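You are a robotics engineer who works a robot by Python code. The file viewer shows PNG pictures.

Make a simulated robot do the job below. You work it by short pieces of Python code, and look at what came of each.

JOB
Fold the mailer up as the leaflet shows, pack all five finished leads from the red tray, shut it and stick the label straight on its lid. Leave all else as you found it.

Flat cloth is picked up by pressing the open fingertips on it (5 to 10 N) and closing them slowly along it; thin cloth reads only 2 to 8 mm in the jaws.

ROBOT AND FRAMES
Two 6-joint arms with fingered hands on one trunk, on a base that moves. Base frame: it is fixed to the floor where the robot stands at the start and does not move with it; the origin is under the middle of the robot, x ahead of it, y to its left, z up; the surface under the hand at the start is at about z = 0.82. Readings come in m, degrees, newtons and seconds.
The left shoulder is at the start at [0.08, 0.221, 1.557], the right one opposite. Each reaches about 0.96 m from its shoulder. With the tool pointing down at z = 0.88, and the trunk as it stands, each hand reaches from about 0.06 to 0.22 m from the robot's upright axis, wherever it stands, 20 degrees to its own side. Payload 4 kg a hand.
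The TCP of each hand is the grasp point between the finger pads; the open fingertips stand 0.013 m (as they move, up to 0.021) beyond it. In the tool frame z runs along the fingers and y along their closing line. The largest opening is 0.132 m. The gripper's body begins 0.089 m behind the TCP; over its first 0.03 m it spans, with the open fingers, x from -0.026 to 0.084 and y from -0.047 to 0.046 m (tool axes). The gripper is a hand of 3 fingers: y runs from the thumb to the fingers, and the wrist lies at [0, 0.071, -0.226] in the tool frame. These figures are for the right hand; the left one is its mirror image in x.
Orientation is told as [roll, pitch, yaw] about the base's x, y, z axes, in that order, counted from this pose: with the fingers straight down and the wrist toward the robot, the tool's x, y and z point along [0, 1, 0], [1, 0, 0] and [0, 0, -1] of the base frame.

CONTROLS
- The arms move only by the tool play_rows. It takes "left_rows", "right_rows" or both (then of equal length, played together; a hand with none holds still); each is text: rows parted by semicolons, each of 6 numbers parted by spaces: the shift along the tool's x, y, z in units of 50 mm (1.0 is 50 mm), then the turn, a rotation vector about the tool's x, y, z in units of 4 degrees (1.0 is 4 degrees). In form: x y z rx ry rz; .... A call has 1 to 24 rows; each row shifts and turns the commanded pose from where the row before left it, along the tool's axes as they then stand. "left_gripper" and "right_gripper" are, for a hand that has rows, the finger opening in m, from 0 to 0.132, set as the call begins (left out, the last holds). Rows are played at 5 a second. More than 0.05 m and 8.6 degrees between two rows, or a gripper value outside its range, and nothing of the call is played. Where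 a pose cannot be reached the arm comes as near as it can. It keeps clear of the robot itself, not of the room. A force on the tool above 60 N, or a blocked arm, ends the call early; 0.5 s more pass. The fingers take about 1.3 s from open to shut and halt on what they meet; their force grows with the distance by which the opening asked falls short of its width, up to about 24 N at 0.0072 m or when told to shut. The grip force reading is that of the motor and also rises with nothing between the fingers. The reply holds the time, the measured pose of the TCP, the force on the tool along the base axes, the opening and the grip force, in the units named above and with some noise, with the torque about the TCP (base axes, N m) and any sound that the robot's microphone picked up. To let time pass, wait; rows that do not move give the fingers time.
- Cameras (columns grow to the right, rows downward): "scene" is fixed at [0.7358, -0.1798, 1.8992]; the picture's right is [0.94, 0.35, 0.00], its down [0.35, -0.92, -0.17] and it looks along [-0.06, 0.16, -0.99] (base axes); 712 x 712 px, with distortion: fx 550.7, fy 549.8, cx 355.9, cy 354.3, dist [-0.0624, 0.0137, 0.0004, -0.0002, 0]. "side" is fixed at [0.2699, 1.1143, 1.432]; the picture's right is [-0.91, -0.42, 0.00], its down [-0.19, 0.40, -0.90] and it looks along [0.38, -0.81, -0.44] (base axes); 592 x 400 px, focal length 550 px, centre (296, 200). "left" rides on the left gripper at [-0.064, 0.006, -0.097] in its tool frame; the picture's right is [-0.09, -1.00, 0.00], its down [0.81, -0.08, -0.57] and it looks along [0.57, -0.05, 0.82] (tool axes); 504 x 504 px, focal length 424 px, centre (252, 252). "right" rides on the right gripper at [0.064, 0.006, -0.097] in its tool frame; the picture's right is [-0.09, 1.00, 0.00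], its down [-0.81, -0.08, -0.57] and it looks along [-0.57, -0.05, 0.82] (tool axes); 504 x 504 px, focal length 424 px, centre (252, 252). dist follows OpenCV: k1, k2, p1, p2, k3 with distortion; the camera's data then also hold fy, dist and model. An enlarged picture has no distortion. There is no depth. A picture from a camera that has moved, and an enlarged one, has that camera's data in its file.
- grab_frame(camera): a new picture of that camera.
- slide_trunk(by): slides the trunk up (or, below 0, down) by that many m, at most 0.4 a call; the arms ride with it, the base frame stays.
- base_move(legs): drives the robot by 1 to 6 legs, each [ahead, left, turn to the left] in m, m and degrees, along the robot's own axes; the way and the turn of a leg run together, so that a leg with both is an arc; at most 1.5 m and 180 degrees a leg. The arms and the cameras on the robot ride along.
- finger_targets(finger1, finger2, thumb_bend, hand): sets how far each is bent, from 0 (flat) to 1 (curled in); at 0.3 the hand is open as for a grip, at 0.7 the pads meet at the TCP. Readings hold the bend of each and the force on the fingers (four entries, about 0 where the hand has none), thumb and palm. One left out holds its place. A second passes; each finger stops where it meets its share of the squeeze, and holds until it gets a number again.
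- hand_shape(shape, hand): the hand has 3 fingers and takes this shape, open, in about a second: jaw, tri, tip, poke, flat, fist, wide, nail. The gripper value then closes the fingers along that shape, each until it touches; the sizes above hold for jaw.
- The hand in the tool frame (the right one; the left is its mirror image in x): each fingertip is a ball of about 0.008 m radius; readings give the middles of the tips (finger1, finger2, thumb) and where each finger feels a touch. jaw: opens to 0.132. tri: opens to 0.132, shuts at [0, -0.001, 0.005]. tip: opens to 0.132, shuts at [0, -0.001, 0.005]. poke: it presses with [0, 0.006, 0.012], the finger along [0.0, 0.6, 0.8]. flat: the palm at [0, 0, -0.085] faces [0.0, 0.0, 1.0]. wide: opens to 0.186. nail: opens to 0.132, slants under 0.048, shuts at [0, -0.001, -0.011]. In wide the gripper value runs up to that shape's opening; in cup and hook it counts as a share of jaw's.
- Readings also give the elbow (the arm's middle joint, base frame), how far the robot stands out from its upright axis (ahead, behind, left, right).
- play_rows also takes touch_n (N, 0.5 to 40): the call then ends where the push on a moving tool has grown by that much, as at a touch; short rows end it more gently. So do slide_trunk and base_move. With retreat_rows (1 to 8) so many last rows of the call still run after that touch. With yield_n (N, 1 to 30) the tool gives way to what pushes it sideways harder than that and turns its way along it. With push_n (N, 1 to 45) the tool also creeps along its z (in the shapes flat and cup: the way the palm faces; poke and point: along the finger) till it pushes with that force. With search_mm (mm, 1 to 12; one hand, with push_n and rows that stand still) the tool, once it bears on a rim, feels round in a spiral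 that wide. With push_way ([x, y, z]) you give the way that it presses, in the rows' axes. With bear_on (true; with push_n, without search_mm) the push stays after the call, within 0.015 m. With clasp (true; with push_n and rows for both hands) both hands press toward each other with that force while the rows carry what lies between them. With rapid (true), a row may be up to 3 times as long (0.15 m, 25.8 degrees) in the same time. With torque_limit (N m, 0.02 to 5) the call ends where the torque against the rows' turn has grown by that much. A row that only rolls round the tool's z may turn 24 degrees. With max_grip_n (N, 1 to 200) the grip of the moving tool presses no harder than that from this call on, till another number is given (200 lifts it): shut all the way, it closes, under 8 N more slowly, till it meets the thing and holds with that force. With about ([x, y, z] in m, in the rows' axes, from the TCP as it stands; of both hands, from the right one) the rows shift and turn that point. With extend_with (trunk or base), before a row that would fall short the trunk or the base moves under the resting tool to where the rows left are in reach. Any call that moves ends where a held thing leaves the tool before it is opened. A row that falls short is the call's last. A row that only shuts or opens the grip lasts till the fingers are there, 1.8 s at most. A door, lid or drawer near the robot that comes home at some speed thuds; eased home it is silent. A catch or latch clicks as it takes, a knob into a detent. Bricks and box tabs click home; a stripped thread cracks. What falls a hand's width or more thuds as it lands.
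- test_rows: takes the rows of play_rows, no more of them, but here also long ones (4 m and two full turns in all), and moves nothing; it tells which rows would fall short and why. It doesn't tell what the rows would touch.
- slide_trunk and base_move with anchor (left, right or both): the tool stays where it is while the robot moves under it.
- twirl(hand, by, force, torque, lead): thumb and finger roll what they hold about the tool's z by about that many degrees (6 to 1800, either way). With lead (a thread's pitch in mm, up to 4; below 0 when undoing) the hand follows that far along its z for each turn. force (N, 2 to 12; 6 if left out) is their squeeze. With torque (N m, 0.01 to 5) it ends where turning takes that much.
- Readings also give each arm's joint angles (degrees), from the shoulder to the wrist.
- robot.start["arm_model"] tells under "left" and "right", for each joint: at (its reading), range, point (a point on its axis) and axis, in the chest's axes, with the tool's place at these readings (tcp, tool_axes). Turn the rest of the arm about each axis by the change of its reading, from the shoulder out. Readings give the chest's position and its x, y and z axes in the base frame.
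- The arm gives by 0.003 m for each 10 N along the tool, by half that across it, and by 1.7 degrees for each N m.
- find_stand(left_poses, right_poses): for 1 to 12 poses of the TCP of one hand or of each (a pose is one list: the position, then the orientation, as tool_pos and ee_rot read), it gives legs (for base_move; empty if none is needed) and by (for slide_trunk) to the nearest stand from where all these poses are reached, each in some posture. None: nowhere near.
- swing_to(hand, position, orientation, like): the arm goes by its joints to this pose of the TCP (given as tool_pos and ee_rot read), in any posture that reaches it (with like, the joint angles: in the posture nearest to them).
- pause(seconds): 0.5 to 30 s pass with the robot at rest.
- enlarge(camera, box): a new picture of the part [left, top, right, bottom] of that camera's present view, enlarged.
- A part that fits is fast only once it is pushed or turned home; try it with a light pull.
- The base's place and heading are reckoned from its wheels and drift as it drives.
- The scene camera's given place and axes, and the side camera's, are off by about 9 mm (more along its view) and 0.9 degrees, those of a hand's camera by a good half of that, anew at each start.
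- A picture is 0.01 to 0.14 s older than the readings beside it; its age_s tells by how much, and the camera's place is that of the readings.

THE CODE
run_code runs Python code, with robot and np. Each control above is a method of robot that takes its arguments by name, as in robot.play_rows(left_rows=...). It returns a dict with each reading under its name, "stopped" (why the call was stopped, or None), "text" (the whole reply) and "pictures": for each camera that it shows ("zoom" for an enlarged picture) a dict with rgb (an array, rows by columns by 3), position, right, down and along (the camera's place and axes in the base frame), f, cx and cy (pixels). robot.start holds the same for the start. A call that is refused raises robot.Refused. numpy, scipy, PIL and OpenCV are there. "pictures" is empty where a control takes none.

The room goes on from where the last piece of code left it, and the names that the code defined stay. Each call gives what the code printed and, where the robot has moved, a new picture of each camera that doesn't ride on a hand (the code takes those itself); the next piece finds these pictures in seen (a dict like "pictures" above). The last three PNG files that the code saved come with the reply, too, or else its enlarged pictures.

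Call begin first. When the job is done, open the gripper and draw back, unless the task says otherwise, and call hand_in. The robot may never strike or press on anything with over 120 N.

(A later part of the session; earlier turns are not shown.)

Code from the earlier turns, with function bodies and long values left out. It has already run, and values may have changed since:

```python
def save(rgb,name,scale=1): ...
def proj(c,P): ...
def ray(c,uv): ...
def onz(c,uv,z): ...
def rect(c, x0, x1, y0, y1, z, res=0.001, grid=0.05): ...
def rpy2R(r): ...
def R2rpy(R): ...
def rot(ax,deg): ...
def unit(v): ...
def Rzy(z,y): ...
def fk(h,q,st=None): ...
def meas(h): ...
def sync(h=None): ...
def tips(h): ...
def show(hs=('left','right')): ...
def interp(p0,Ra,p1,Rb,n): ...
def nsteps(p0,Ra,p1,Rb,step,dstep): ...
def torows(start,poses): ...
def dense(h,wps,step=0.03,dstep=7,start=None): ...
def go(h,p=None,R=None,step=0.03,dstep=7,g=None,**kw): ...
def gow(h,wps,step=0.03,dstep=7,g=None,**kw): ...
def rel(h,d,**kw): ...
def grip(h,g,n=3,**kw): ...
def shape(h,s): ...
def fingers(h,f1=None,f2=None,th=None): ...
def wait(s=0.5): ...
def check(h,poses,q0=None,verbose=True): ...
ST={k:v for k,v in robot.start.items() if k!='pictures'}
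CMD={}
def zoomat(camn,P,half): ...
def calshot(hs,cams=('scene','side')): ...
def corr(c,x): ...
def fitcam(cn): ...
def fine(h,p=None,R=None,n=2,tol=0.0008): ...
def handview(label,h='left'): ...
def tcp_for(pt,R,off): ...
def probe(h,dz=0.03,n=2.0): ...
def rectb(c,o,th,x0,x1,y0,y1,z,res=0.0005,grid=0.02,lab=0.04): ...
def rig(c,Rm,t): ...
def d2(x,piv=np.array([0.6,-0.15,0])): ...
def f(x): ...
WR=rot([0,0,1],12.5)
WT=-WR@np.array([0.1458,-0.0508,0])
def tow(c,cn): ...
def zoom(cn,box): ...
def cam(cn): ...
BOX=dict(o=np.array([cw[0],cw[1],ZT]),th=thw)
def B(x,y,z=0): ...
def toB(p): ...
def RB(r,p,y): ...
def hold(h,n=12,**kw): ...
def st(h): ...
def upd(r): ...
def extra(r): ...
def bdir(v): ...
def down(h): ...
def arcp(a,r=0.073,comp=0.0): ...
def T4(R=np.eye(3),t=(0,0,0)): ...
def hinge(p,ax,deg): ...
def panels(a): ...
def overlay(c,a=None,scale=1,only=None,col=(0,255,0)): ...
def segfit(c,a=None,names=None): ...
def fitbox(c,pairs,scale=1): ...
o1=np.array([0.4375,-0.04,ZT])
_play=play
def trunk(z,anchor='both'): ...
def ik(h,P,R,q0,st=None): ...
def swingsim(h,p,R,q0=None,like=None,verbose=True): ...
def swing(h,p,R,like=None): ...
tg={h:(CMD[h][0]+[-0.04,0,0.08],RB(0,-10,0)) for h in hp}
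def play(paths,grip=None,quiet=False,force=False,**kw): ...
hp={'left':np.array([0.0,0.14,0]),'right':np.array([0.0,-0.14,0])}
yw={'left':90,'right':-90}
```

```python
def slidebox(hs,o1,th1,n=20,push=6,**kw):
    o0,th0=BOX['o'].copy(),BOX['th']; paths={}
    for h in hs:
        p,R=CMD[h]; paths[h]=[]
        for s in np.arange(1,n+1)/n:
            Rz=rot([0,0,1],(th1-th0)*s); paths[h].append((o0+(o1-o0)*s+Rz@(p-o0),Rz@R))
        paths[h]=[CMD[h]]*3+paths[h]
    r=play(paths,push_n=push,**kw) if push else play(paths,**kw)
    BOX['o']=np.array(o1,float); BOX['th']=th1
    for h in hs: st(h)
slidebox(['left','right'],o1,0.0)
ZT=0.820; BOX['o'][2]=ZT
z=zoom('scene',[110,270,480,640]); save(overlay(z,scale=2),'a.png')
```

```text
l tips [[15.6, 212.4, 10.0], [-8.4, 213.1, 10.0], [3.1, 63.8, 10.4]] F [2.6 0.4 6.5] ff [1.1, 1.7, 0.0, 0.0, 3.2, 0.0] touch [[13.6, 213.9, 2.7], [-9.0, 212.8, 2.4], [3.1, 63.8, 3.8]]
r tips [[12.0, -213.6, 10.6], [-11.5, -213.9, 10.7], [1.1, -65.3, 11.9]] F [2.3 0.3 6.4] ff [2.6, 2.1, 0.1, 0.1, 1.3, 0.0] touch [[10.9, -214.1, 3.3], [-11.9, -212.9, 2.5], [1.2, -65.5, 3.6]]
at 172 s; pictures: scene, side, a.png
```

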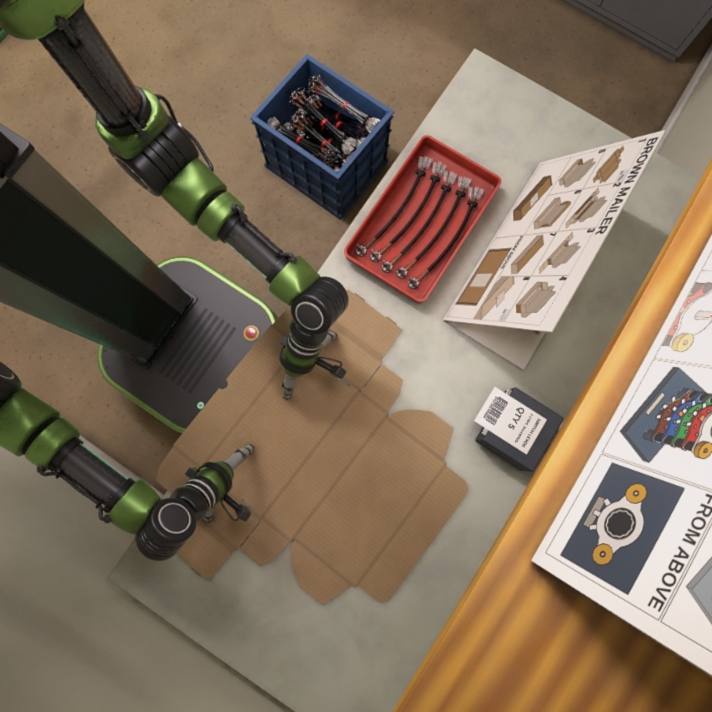

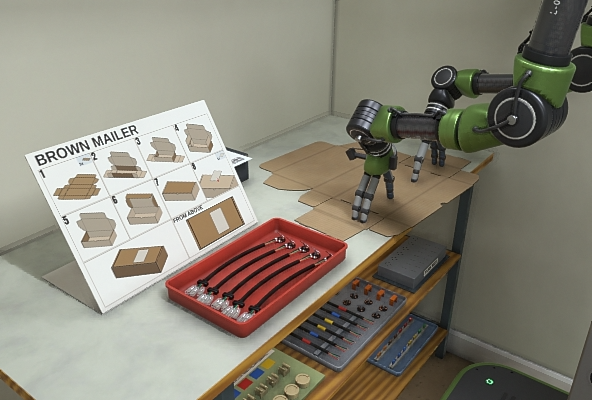

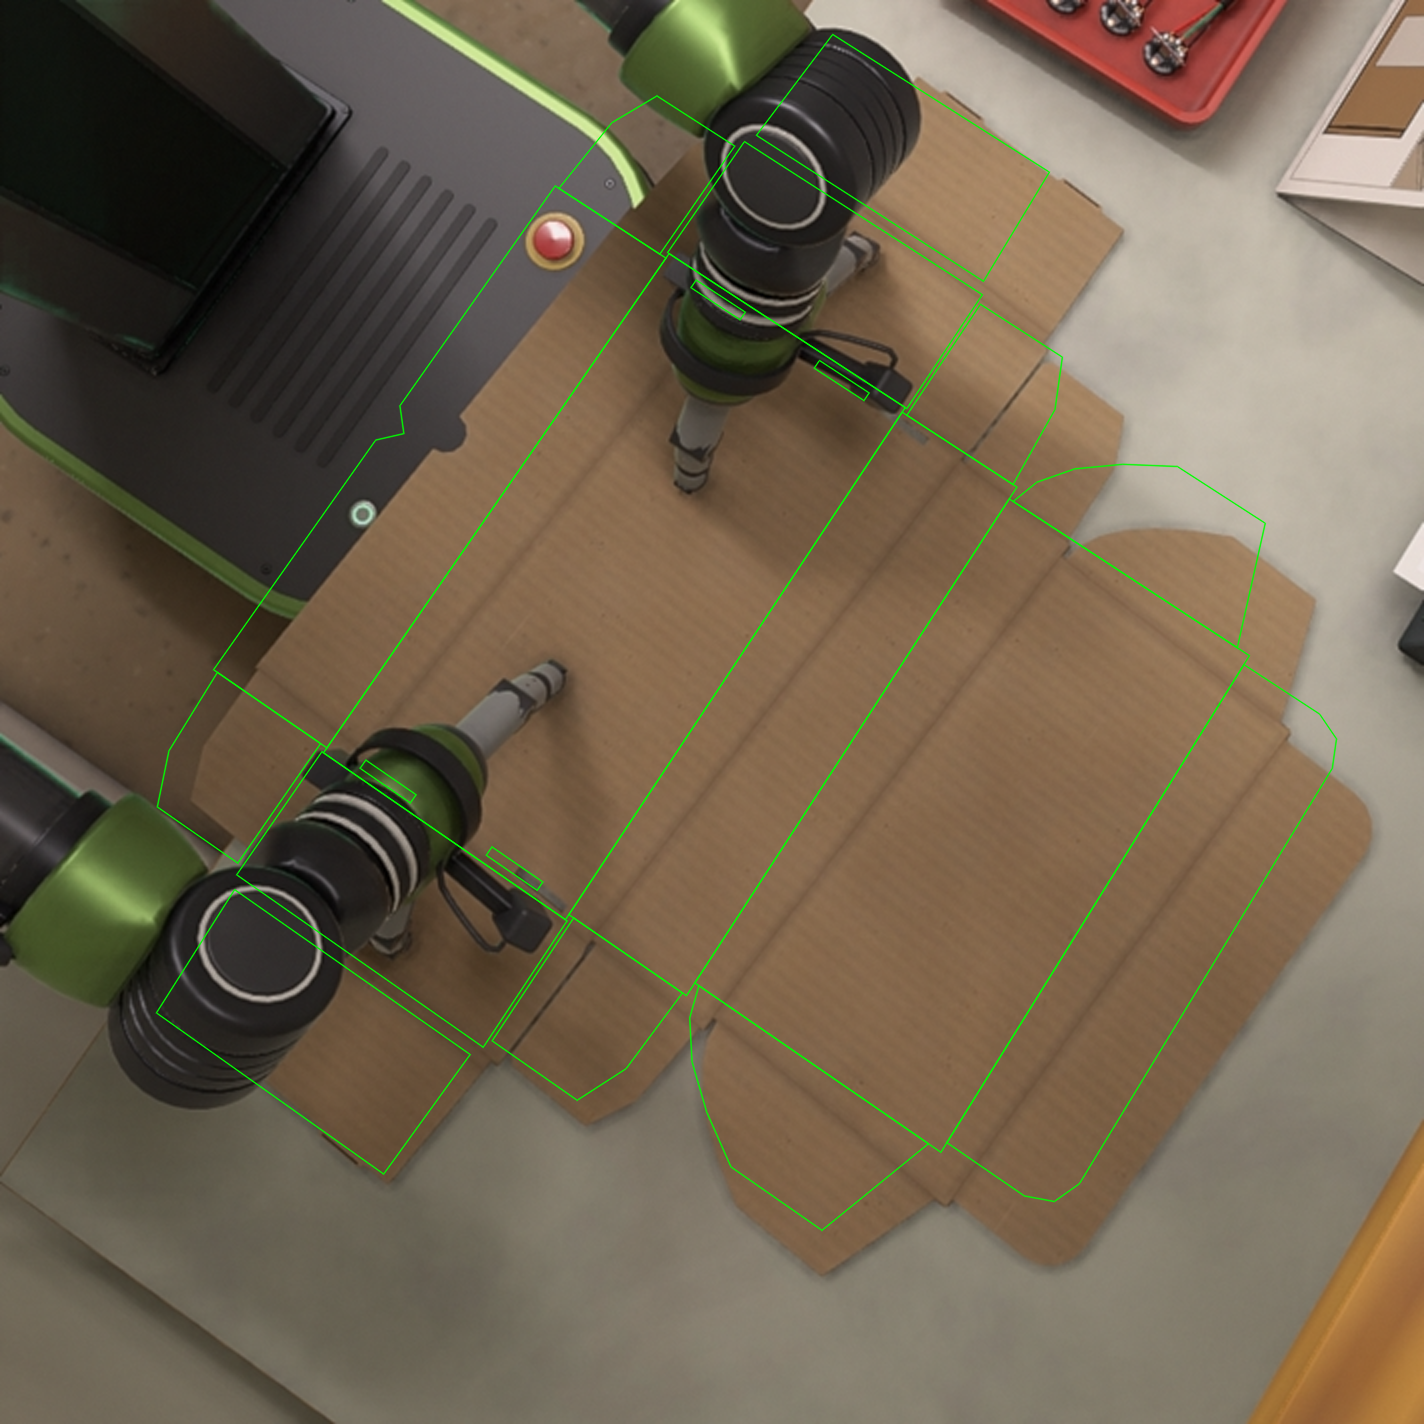

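```python
fitbox(z,[((71,309,3),(1123,232)),((299.5,-147.5,3),(948,1204)),((299.5,147.5,3),(1288,734)),((-149.5,-155,3),(258,668)),((132,227,3),(1123,418)),((132,-227,3),(586,1126))],2)
oc,tc=BOX['o'].copy(),BOX['th']; o1=np.array([0.4375,-0.04,ZT])
o2=oc+(o1-oc)*1.3
slidebox(['left','right'],o2,tc+(0-tc)*1.3,n=20,push=8)
BOX['o']=o1.copy(); BOX['th']=0
z=zoom('scene',[110,270,480,640]); save(overlay(z,scale=2),'a.png')
```

```text
box [ 0.4663 -0.0388 -4.2717] [ 1.1 -2.3 -1.9  4.1  2.9 -2.2 -3.3 -0.6  1.1 -1.1  0.2  1.1]
l tips [[-27.5, 210.4, 11.0], [-51.5, 209.4, 10.9], [-29.0, 61.4, 11.0]] F [2.4 0.6 7.3] ff [1.5, 2.6, 0.0, 0.0, 3.7, 0.1] touch [[-29.8, 211.6, 4.5], [-52.0, 209.7, 4.6], [-29.1, 61.8, 4.4]]
r tips [[0.1, -213.8, 9.9], [-23.1, -216.2, 10.4], [-22.2, -66.1, 10.9]] F [ 3.1 -0.1  7. ] ff [1.1, 3.3, 0.0, 0.0, 2.9, 0.0] touch [[-1.0, -213.7, 4.2], [-23.3, -215.7, 4.1], [-21.7, -65.5, 3.8]]
at 177 s; pictures: scene, side, a.png
```

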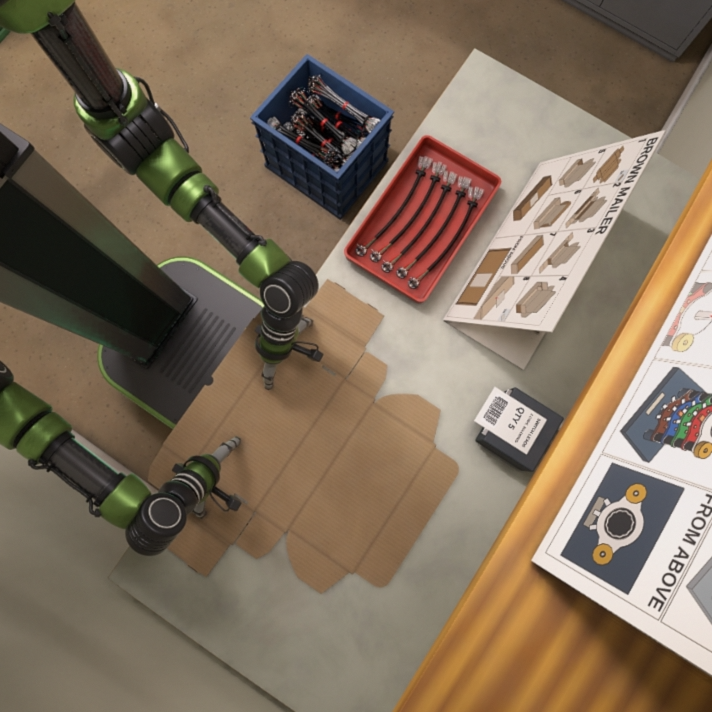

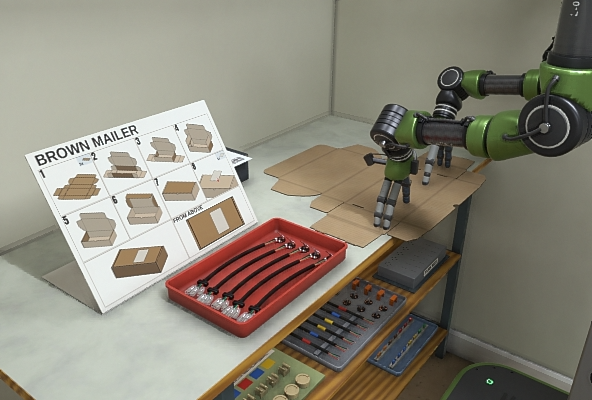

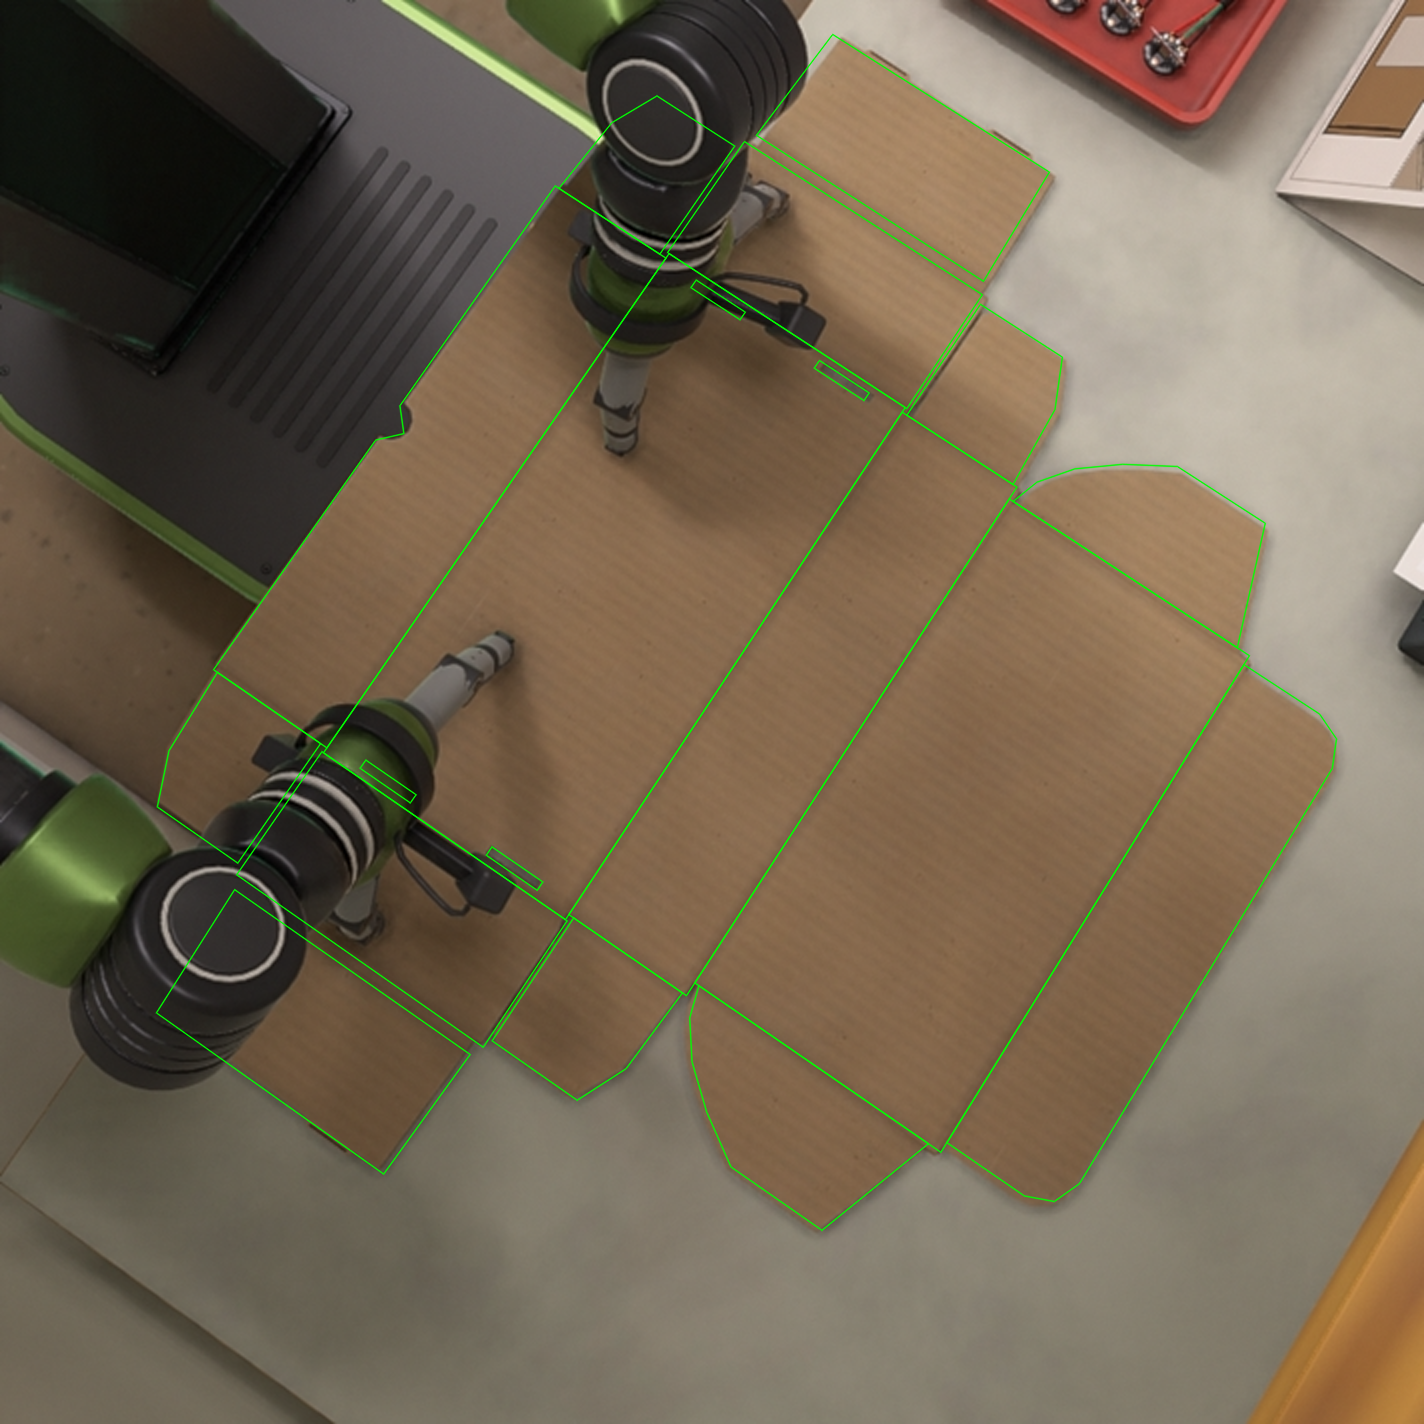

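```python
BOX['o']=np.array([0.4380,-0.040,ZT]); BOX['th']=-0.3
def sethold(h,pos,R,n=18,g=None,up=0.03):
    gow(h,[(CMD[h][0]+[0,0,up],None),(pos+[0,0,up+0.015],R),(pos+[0,0,0.024],R)],g=g); fine(h)
    rel(h,[0,0,-0.016],step=0.002,touch_n=3,quiet=True)
    play({h:[CMD[h]]*5},push_n=n,bear_on=True); st(h)
sethold('right',B(0.012,-0.072,0),RB(0,0,-90),18,up=0.015)
rel('left',[0,0,0.05])
def hook(h):
    shape(h,'nail'); grip(h,0.003,8,quiet=True); wait(0.5)
    for i in range(2): fingers(h,0,0)
    wait(0.5); print(ST[h+'_fingertips'])
hook('left'); TH=np.array([0,-0.0102,-0.012])
Rl=RB(0,-30,0)
def wallpt(a,r,y,off=0.0095): a=np.radians(a); return B(-0.0765-r*np.cos(a)-off*np.sin(a),y,0.0015+r*np.sin(a)-off*np.cos(a))
gow('left',[(tcp_for(B(-0.17,0.09,0.06),Rl,TH),Rl),(tcp_for(B(-0.175,0.08,-0.02),Rl,TH),Rl),(tcp_for(B(-0.132,0.08,-0.02),Rl,TH),Rl)]); fine('left'); st('left')
def foldF(a0,a1,r=0.055,y=0.08,da=3,h='left',R=None):
    R=Rl if R is None else R; n=int(np.ceil(abs(a1-a0)/da))
    play({h:[(tcp_for(wallpt(a,r,y),R,TH),R) for a in np.linspace(a0,a1,n+1)[1:]]+[(tcp_for(wallpt(a1,r,y),R,TH),R)]*3})
    print(a1,'meanF',ST[h+'_mean force'],'ff',ST[h+'_finger forces'][4],ST[h+'_fingertips'][2])
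go('left',tcp_for(wallpt(-5,0.055,0.08),Rl,TH))
for a0,a1 in((-5,5),(5,15),(15,30),(30,45)): foldF(a0,a1)
za=zoomat('side',B(-0.08,0.05,0.03),60)
foldF(45,0)
zb=zoomat('side',B(-0.08,0.05,0.03),60)
save(np.vstack([overlay(za,{'F':45},1.5,['F','eF','base']),overlay(zb,{'F':20},1.5,['F','eF','base'])]),'a.png')
```

```text
r tips [[24.3, -146.4, 9.8], [-0.1, -146.8, 9.7], [12.5, 4.9, 10.9]] F [-3.3 -1.5 18.8] ff [5.7, 4.7, 0.0, 0.0, 8.7, 0.0] touch [[22.0, -148.4, 3.5], [1.4, -147.5, 4.4], [11.7, 4.3, 3.6]]
[[-0.0114, 0.0957, -0.0087], [0.0123, 0.0968, -0.0088], [-0.0003, -0.0109, -0.0117]]
l tips [[-34.5, 67.0, 37.1], [-34.1, 91.7, 37.2], [-132.2, 79.0, -20.7]] F [0.6 0.  0.2] ff [0.0, 0.0, 0.1, 0.0, 0.0, 0.0] touch None
5 meanF [-0.01, -0.51, -2.19] ff 2.1 [-0.0003, -0.0109, -0.0117]
15 meanF [1.05, -0.2, -4.17] ff 3.6 [-0.0007, -0.0135, -0.0111]
30 meanF [-0.72, 1.14, -6.06] ff 6.1 [0.0003, -0.0151, -0.0095]
45 meanF [-3.49, 2.75, -6.63] ff 7.0 [0.0001, -0.0156, -0.0091]
0 meanF [-0.18, -0.04, 0.17] ff 0.0 [-0.0004, -0.0106, -0.0125]
at 215 s; pictures: scene, side, a.png
```

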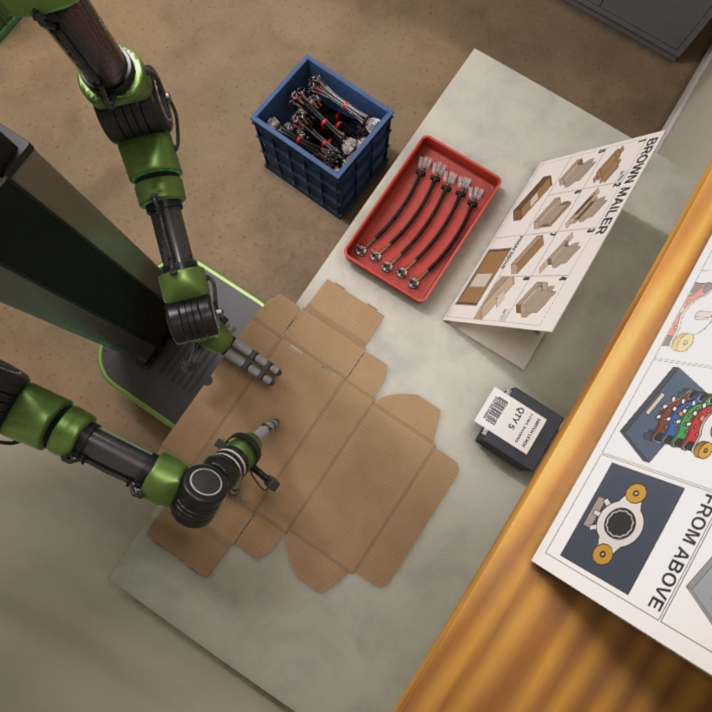

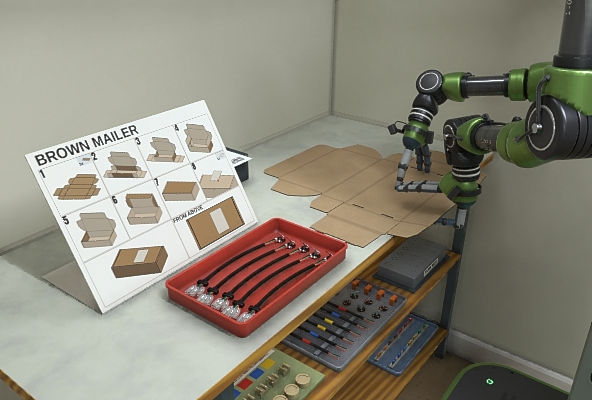

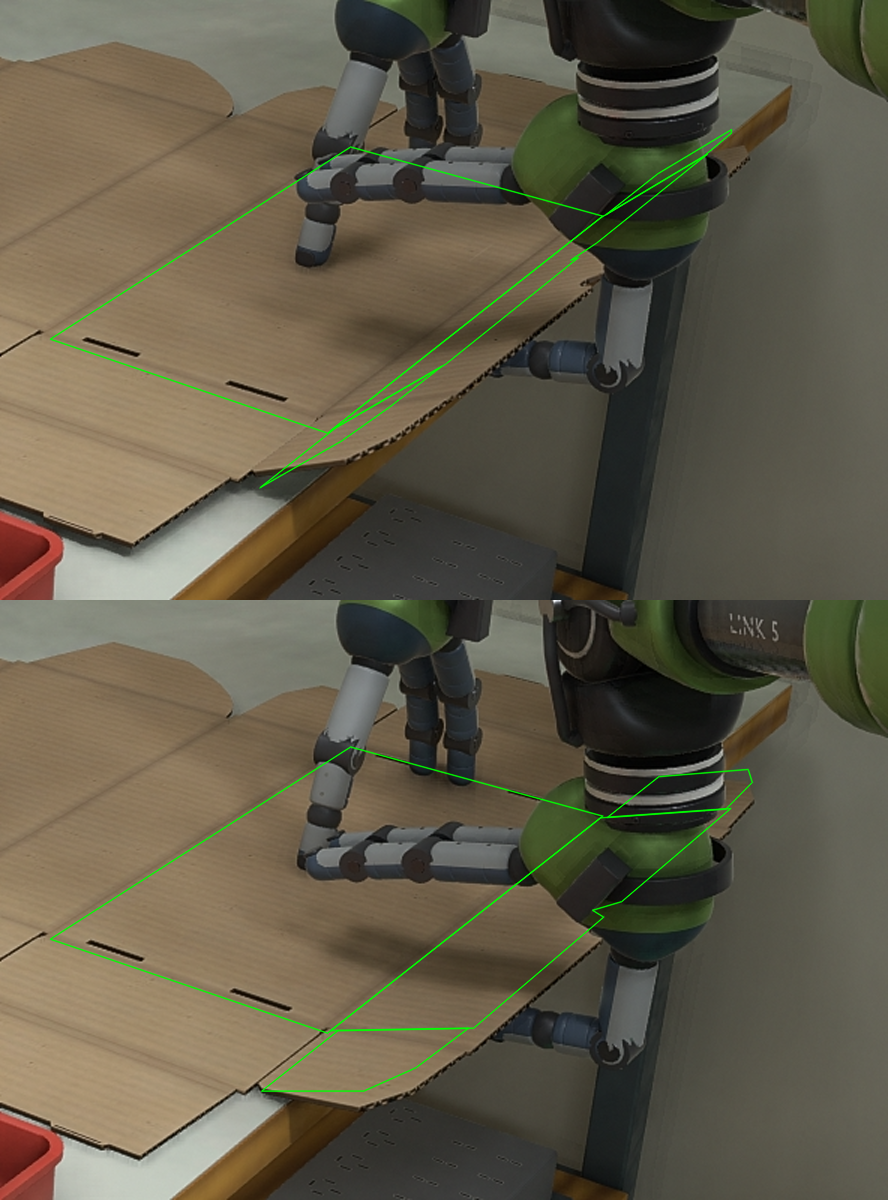

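```python
sethold('right',B(0.005,-0.072,0),RB(0,0,-90),32,up=0.01)
go('left',tcp_for(wallpt(-3,0.06,0.05),Rl,TH))
ims=[]
for a0,a1 in((-3,30),(30,45),(45,60),(60,75),(75,90)):
    foldF(a0,a1,r=0.06,y=0.05); st('left'); st('right')
    if a1 in(60,90): ims.append(overlay(zoomat('side',B(-0.08,0.05,0.03),60),{'F':a1},1.5,['F','eF','base']))
save(np.vstack(ims),'a.png')
```

```text
r tips [[17.3, -145.9, 7.9], [-6.8, -146.8, 8.4], [4.9, 4.6, 9.4]] F [-4.9 -1.4 33.6] ff [7.1, 10.9, 0.1, 0.0, 15.3, 0.0] touch [[15.7, -148.3, 2.6], [-7.5, -148.6, 3.4], [5.1, 4.6, 2.6]]
30 meanF [-1.04, -0.22, -5.14] ff 5.3 [-0.0008, -0.0138, -0.0104]
l tips [[-34.2, 37.0, 79.8], [-33.9, 61.7, 79.8], [-133.4, 48.2, 18.7]] F [-0.8  0.7 -6.7] ff [0.0, 0.0, 0.1, 0.0, 5.3, 0.1] touch [None, None, [-131.5, 49.6, 24.0]]
r tips [[17.3, -145.1, 8.6], [-6.9, -146.0, 8.4], [5.3, 4.4, 9.3]] F [-3.9 -1.7 32.9] ff [10.2, 7.9, 0.0, 0.0, 15.0, 0.0] touch [[16.1, -149.9, 2.7], [-6.4, -148.7, 2.4], [5.4, 4.4, 2.0]]
45 meanF [-1.69, -0.11, -7.36] ff 6.7 [-0.0003, -0.0151, -0.0086]
l tips [[-27.6, 37.4, 93.4], [-27.3, 62.1, 93.4], [-127.0, 49.1, 30.1]] F [-1.6  0.6 -6.9] ff [0.1, 0.0, 0.0, 0.0, 6.7, 0.1] touch [None, None, [-124.2, 49.3, 35.3]]
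r tips [[17.4, -144.5, 9.6], [-6.8, -145.3, 9.3], [6.0, 5.1, 9.7]] F [-4.9 -0.4 32.4] ff [10.0, 8.7, 0.0, 0.0, 13.7, 0.0] touch [[15.7, -147.7, 4.2], [-7.2, -147.7, 3.8], [5.8, 5.3, 3.0]]
60 meanF [-3.38, 1.21, -6.21] ff 6.1 [-0.0003, -0.0151, -0.0086]
l tips [[-15.5, 37.8, 104.8], [-15.2, 62.5, 104.9], [-115.1, 49.7, 41.8]] F [-3.8  0.6 -5.8] ff [0.0, 0.0, 0.0, 0.0, 6.1, 0.1] touch [None, None, [-111.1, 50.0, 46.0]]
r tips [[17.6, -144.0, 9.3], [-6.6, -145.6, 9.0], [5.6, 4.1, 9.8]] F [-3.3 -2.3 31.5] ff [7.0, 10.1, 0.1, 0.0, 14.1, 0.0] touch [[16.6, -147.2, 3.9], [-6.4, -148.2, 2.6], [6.2, 4.4, 3.8]]
75 meanF [-4.51, 1.3, -5.01] ff 6.0 [-0.0003, -0.0151, -0.0086]
l tips [[-1.7, 36.5, 114.7], [-1.4, 61.2, 114.8], [-101.3, 48.4, 51.7]] F [-4.   1.4 -5. ] ff [0.0, 0.0, 0.1, 0.1, 6.0, 0.1] touch [None, None, [-96.8, 48.4, 54.0]]
r tips [[17.8, -144.1, 9.6], [-7.2, -144.9, 9.1], [6.0, 4.0, 9.6]] F [-3.6 -2.1 30.1] ff [7.3, 10.4, 0.0, 0.0, 13.4, 0.0] touch [[16.9, -148.3, 4.4], [-6.2, -148.4, 3.5], [7.0, 3.9, 3.1]]
90 meanF [-5.01, 1.55, -4.09] ff 5.5 [-0.0003, -0.0151, -0.0086]
l tips [[11.8, 38.1, 117.3], [12.2, 62.8, 117.3], [-87.9, 50.2, 54.5]] F [-4.6  1.8 -5.4] ff [0.0, 0.1, 0.0, 0.0, 5.5, 0.0] touch [None, None, [-82.9, 50.3, 56.0]]
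r tips [[19.6, -143.9, 9.2], [-5.6, -146.2, 8.0], [7.6, 2.7, 9.1]] F [-3.5 -3.  30.9] ff [6.5, 10.2, 0.0, 0.1, 14.8, 0.0] touch [[18.3, -147.9, 2.3], [-4.5, -148.7, 2.1], [7.9, 2.8, 3.0]]
at 234 s; pictures: scene, side, a.png
```

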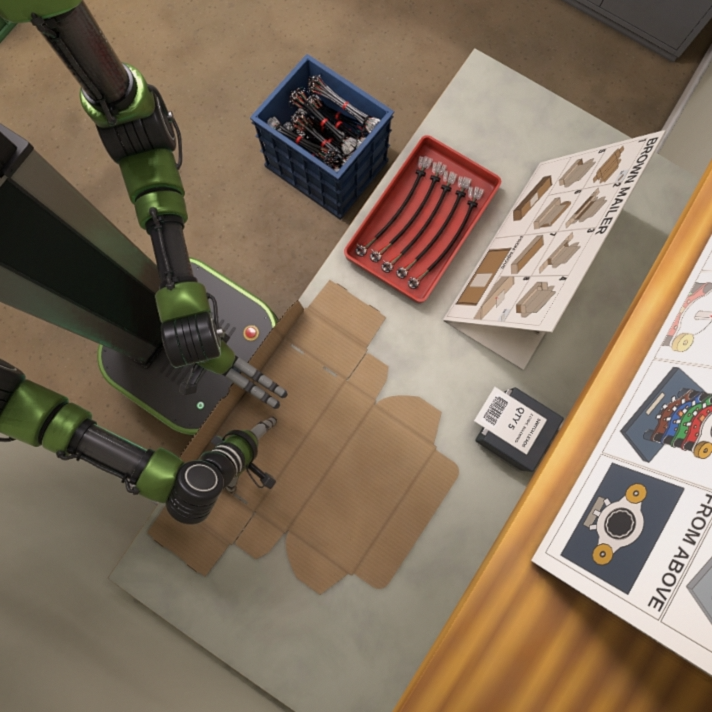

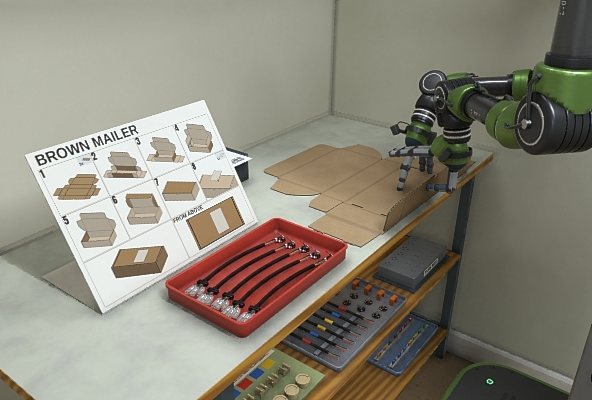

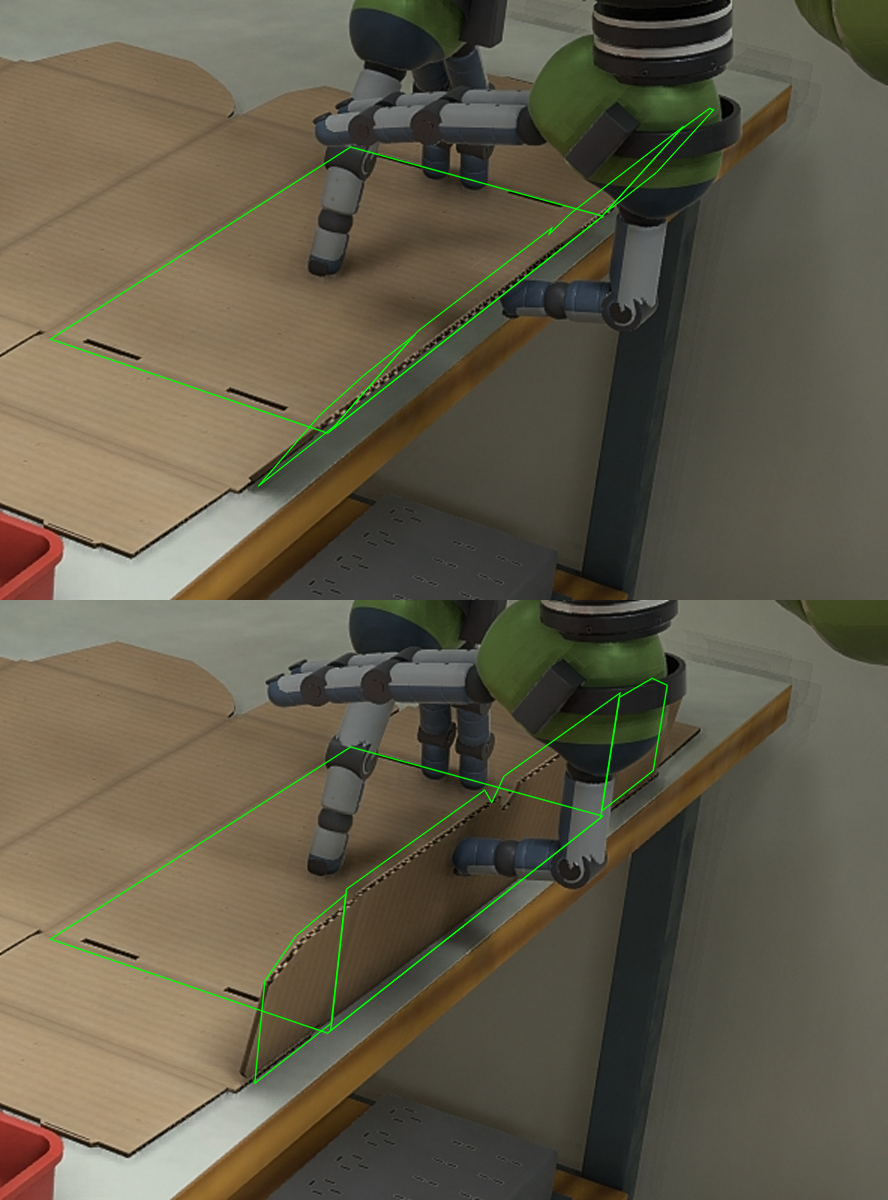

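```python
for a0,a1 in((90,80),(80,70),(70,60),(60,50),(50,40),(40,30)): foldF(a0,a1,r=0.06,y=0.05)
def views(a=None,P=None,half=(130,75),only=None,sc=(1.25,1.5)):
    P=B(0.03,0,0.04) if P is None else P
    z1=zoomat('scene',P,half[0]); z2=zoomat('side',P,half[1]); global Z1,Z2; Z1,Z2=z1,z2
    save(overlay(z1,a,sc[0],only),'a.png'); save(overlay(z2,a,sc[1],only),'b.png')
views({'F':50},only=['F','eF','base'],sc=(1.5,2))
```

```text
80 meanF [-2.11, 0.63, -2.49] ff 3.0 [0.0002, -0.014, -0.0101]
70 meanF [-1.1, -0.44, -1.3] ff 1.7 [-0.0003, -0.0122, -0.0115]
60 meanF [-0.39, 0.24, -1.06] ff 0.7 [-0.0003, -0.0122, -0.0115]
50 meanF [0.09, -0.27, -0.06] ff 0.1 [0.0002, -0.011, -0.0117]
40 meanF [-0.07, 0.2, 0.24] ff 0.0 [0.0002, -0.011, -0.0117]
30 meanF [0.16, -0.25, -0.25] ff 0.0 [0.0002, -0.011, -0.0117]
at 243 s; pictures: scene, side, a.png, b.png
```

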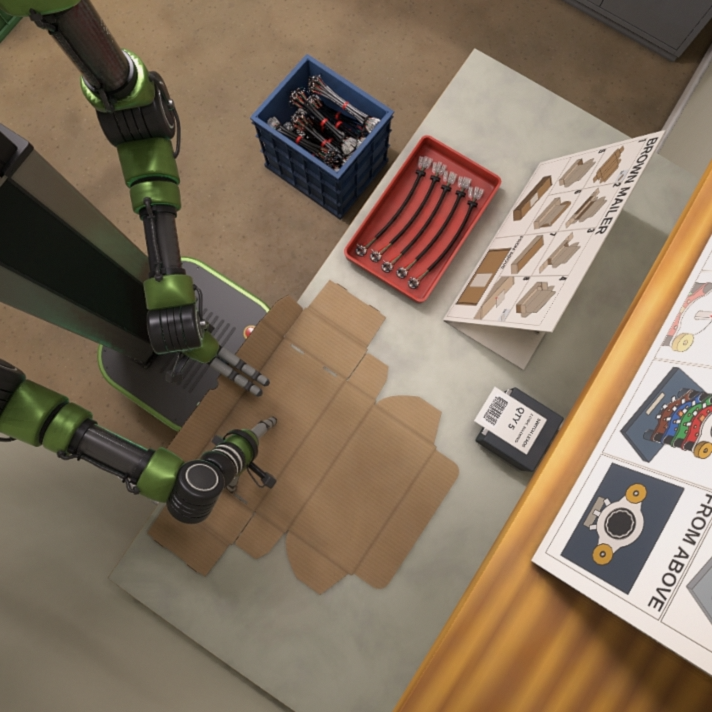

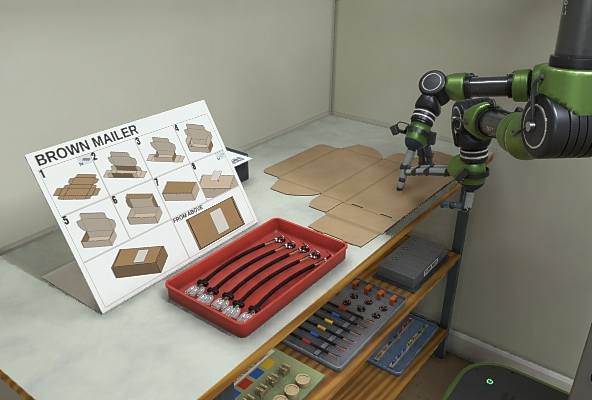

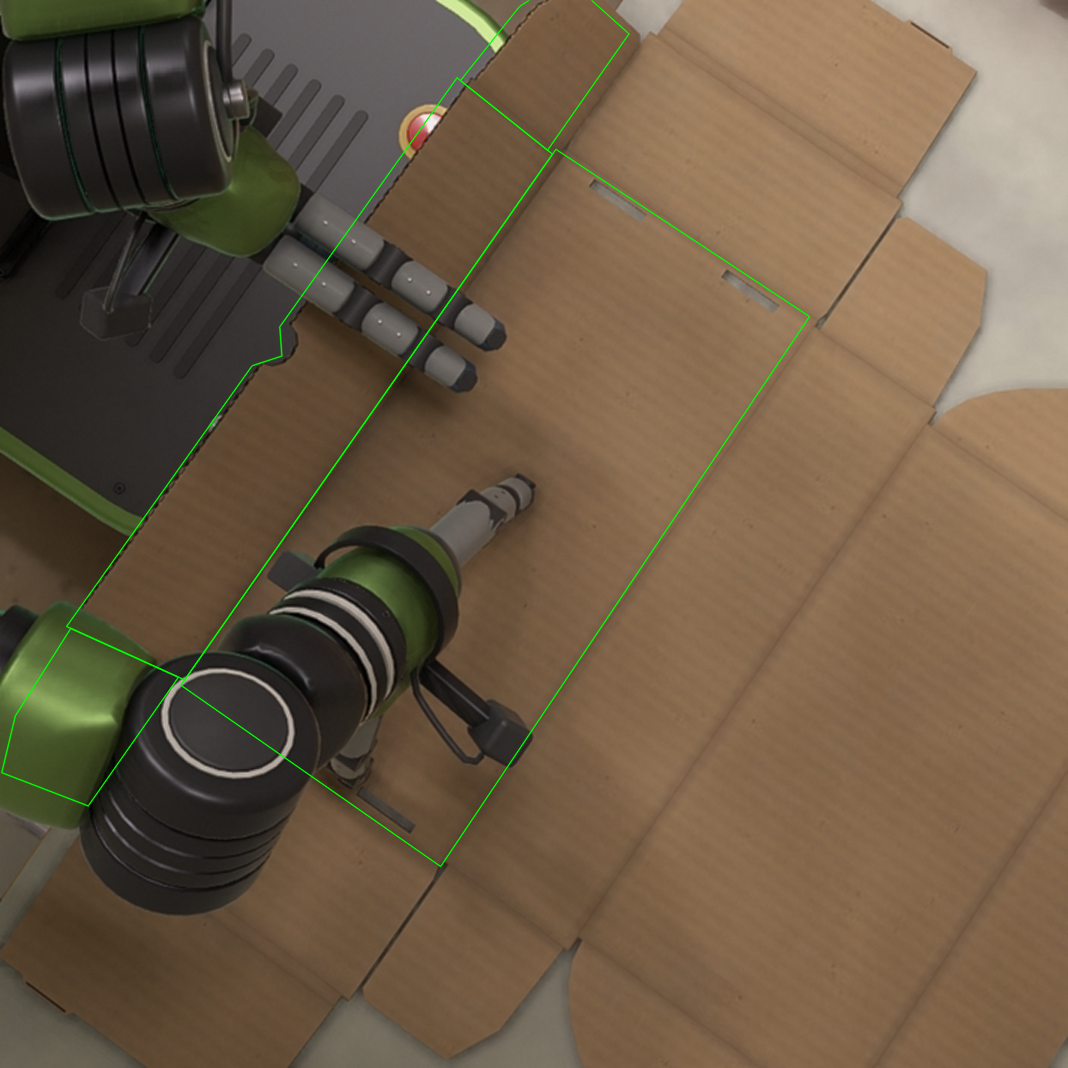

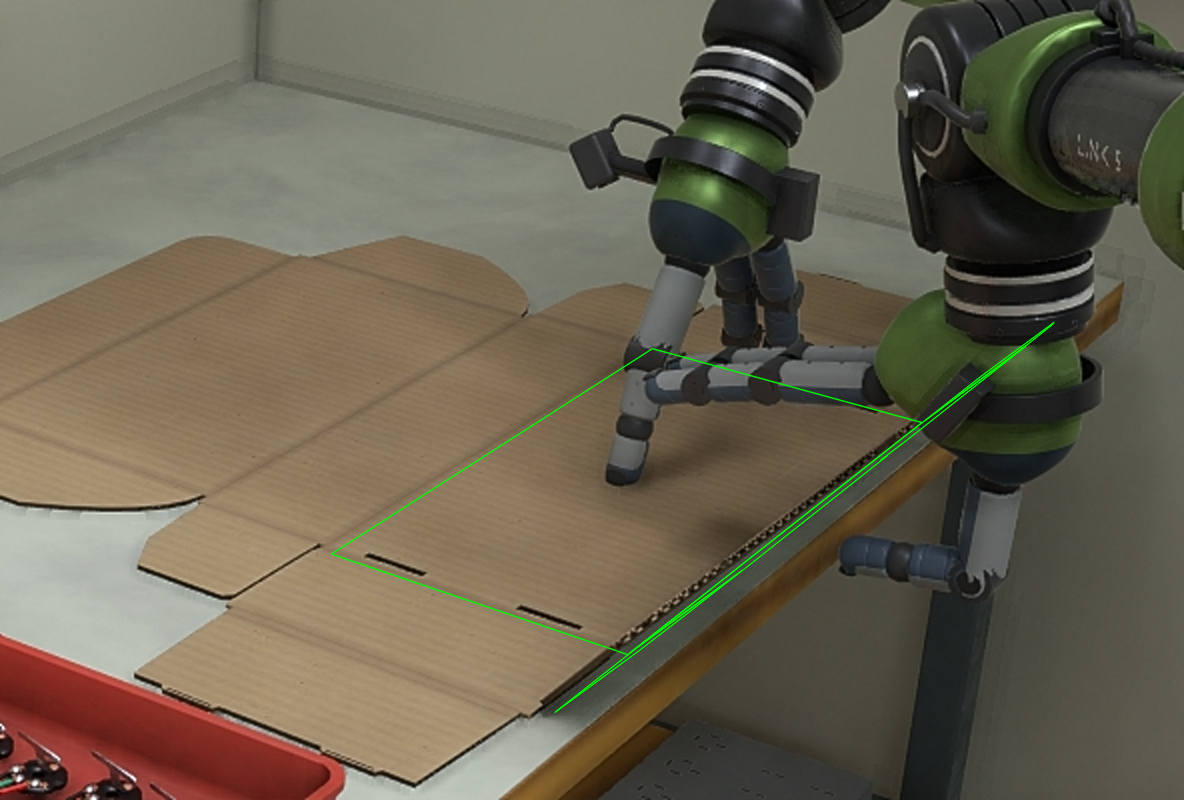

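```python
BOX['o']=np.array([0.4415,-0.040,ZT]); BOX['th']=-1.2
for a0,a1 in((30,90),(90,105),(105,115),(115,124)):
    foldF(a0,a1,r=0.06,y=0.05,da=4)
st('left'); st('right')
za=overlay(zoomat('side',B(-0.05,0.05,0.03),60),{'F':120},1.5,['F','eF','base'])
foldF(124,60,r=0.06,y=0.05,da=5); wait(2)
zb=overlay(zoomat('side',B(-0.05,0.05,0.03),60),{'F':88},1.5,['F','eF','base'])
save(np.vstack([za,zb]),'b.png')
save(overlay(zoomat('scene',B(0,0,0.04),130),{'F':88},1.5,['F','eF','base','slot']),'a.png')
```

```text
90 meanF [-4.93, 0.62, -2.54] ff 4.8 [0.0005, -0.0149, -0.0099]
105 meanF [-6.35, 0.46, -1.6] ff 5.6 [0.0005, -0.0149, -0.0099]
115 meanF [-6.4, -0.13, -0.18] ff 5.8 [0.0005, -0.0149, -0.0099]
124 meanF [-6.58, -0.33, 1.17] ff 6.0 [0.0003, -0.014, -0.0112]
l tips [[46.9, 38.5, 114.5], [46.9, 63.2, 114.5], [-53.6, 49.6, 54.8]] F [-6.8  0.6  1.3] ff [0.2, 0.0, 0.0, 0.1, 6.0, 0.0] touch [None, None, [-46.2, 45.4, 45.9]]
r tips [[18.1, -143.1, 8.9], [-6.3, -143.7, 7.8], [4.3, 5.2, 8.8]] F [-0.7  0.3 30. ] ff [3.1, 13.7, 0.0, 0.0, 13.2, 0.0] touch [[17.7, -143.7, 3.1], [-5.9, -147.9, 2.3], [4.8, 5.3, 1.9]]
60 meanF [0.06, 0.2, 0.17] ff 0.0 [-0.0001, -0.0111, -0.0118]
at 257 s; pictures: scene, side, b.png, a.png
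```

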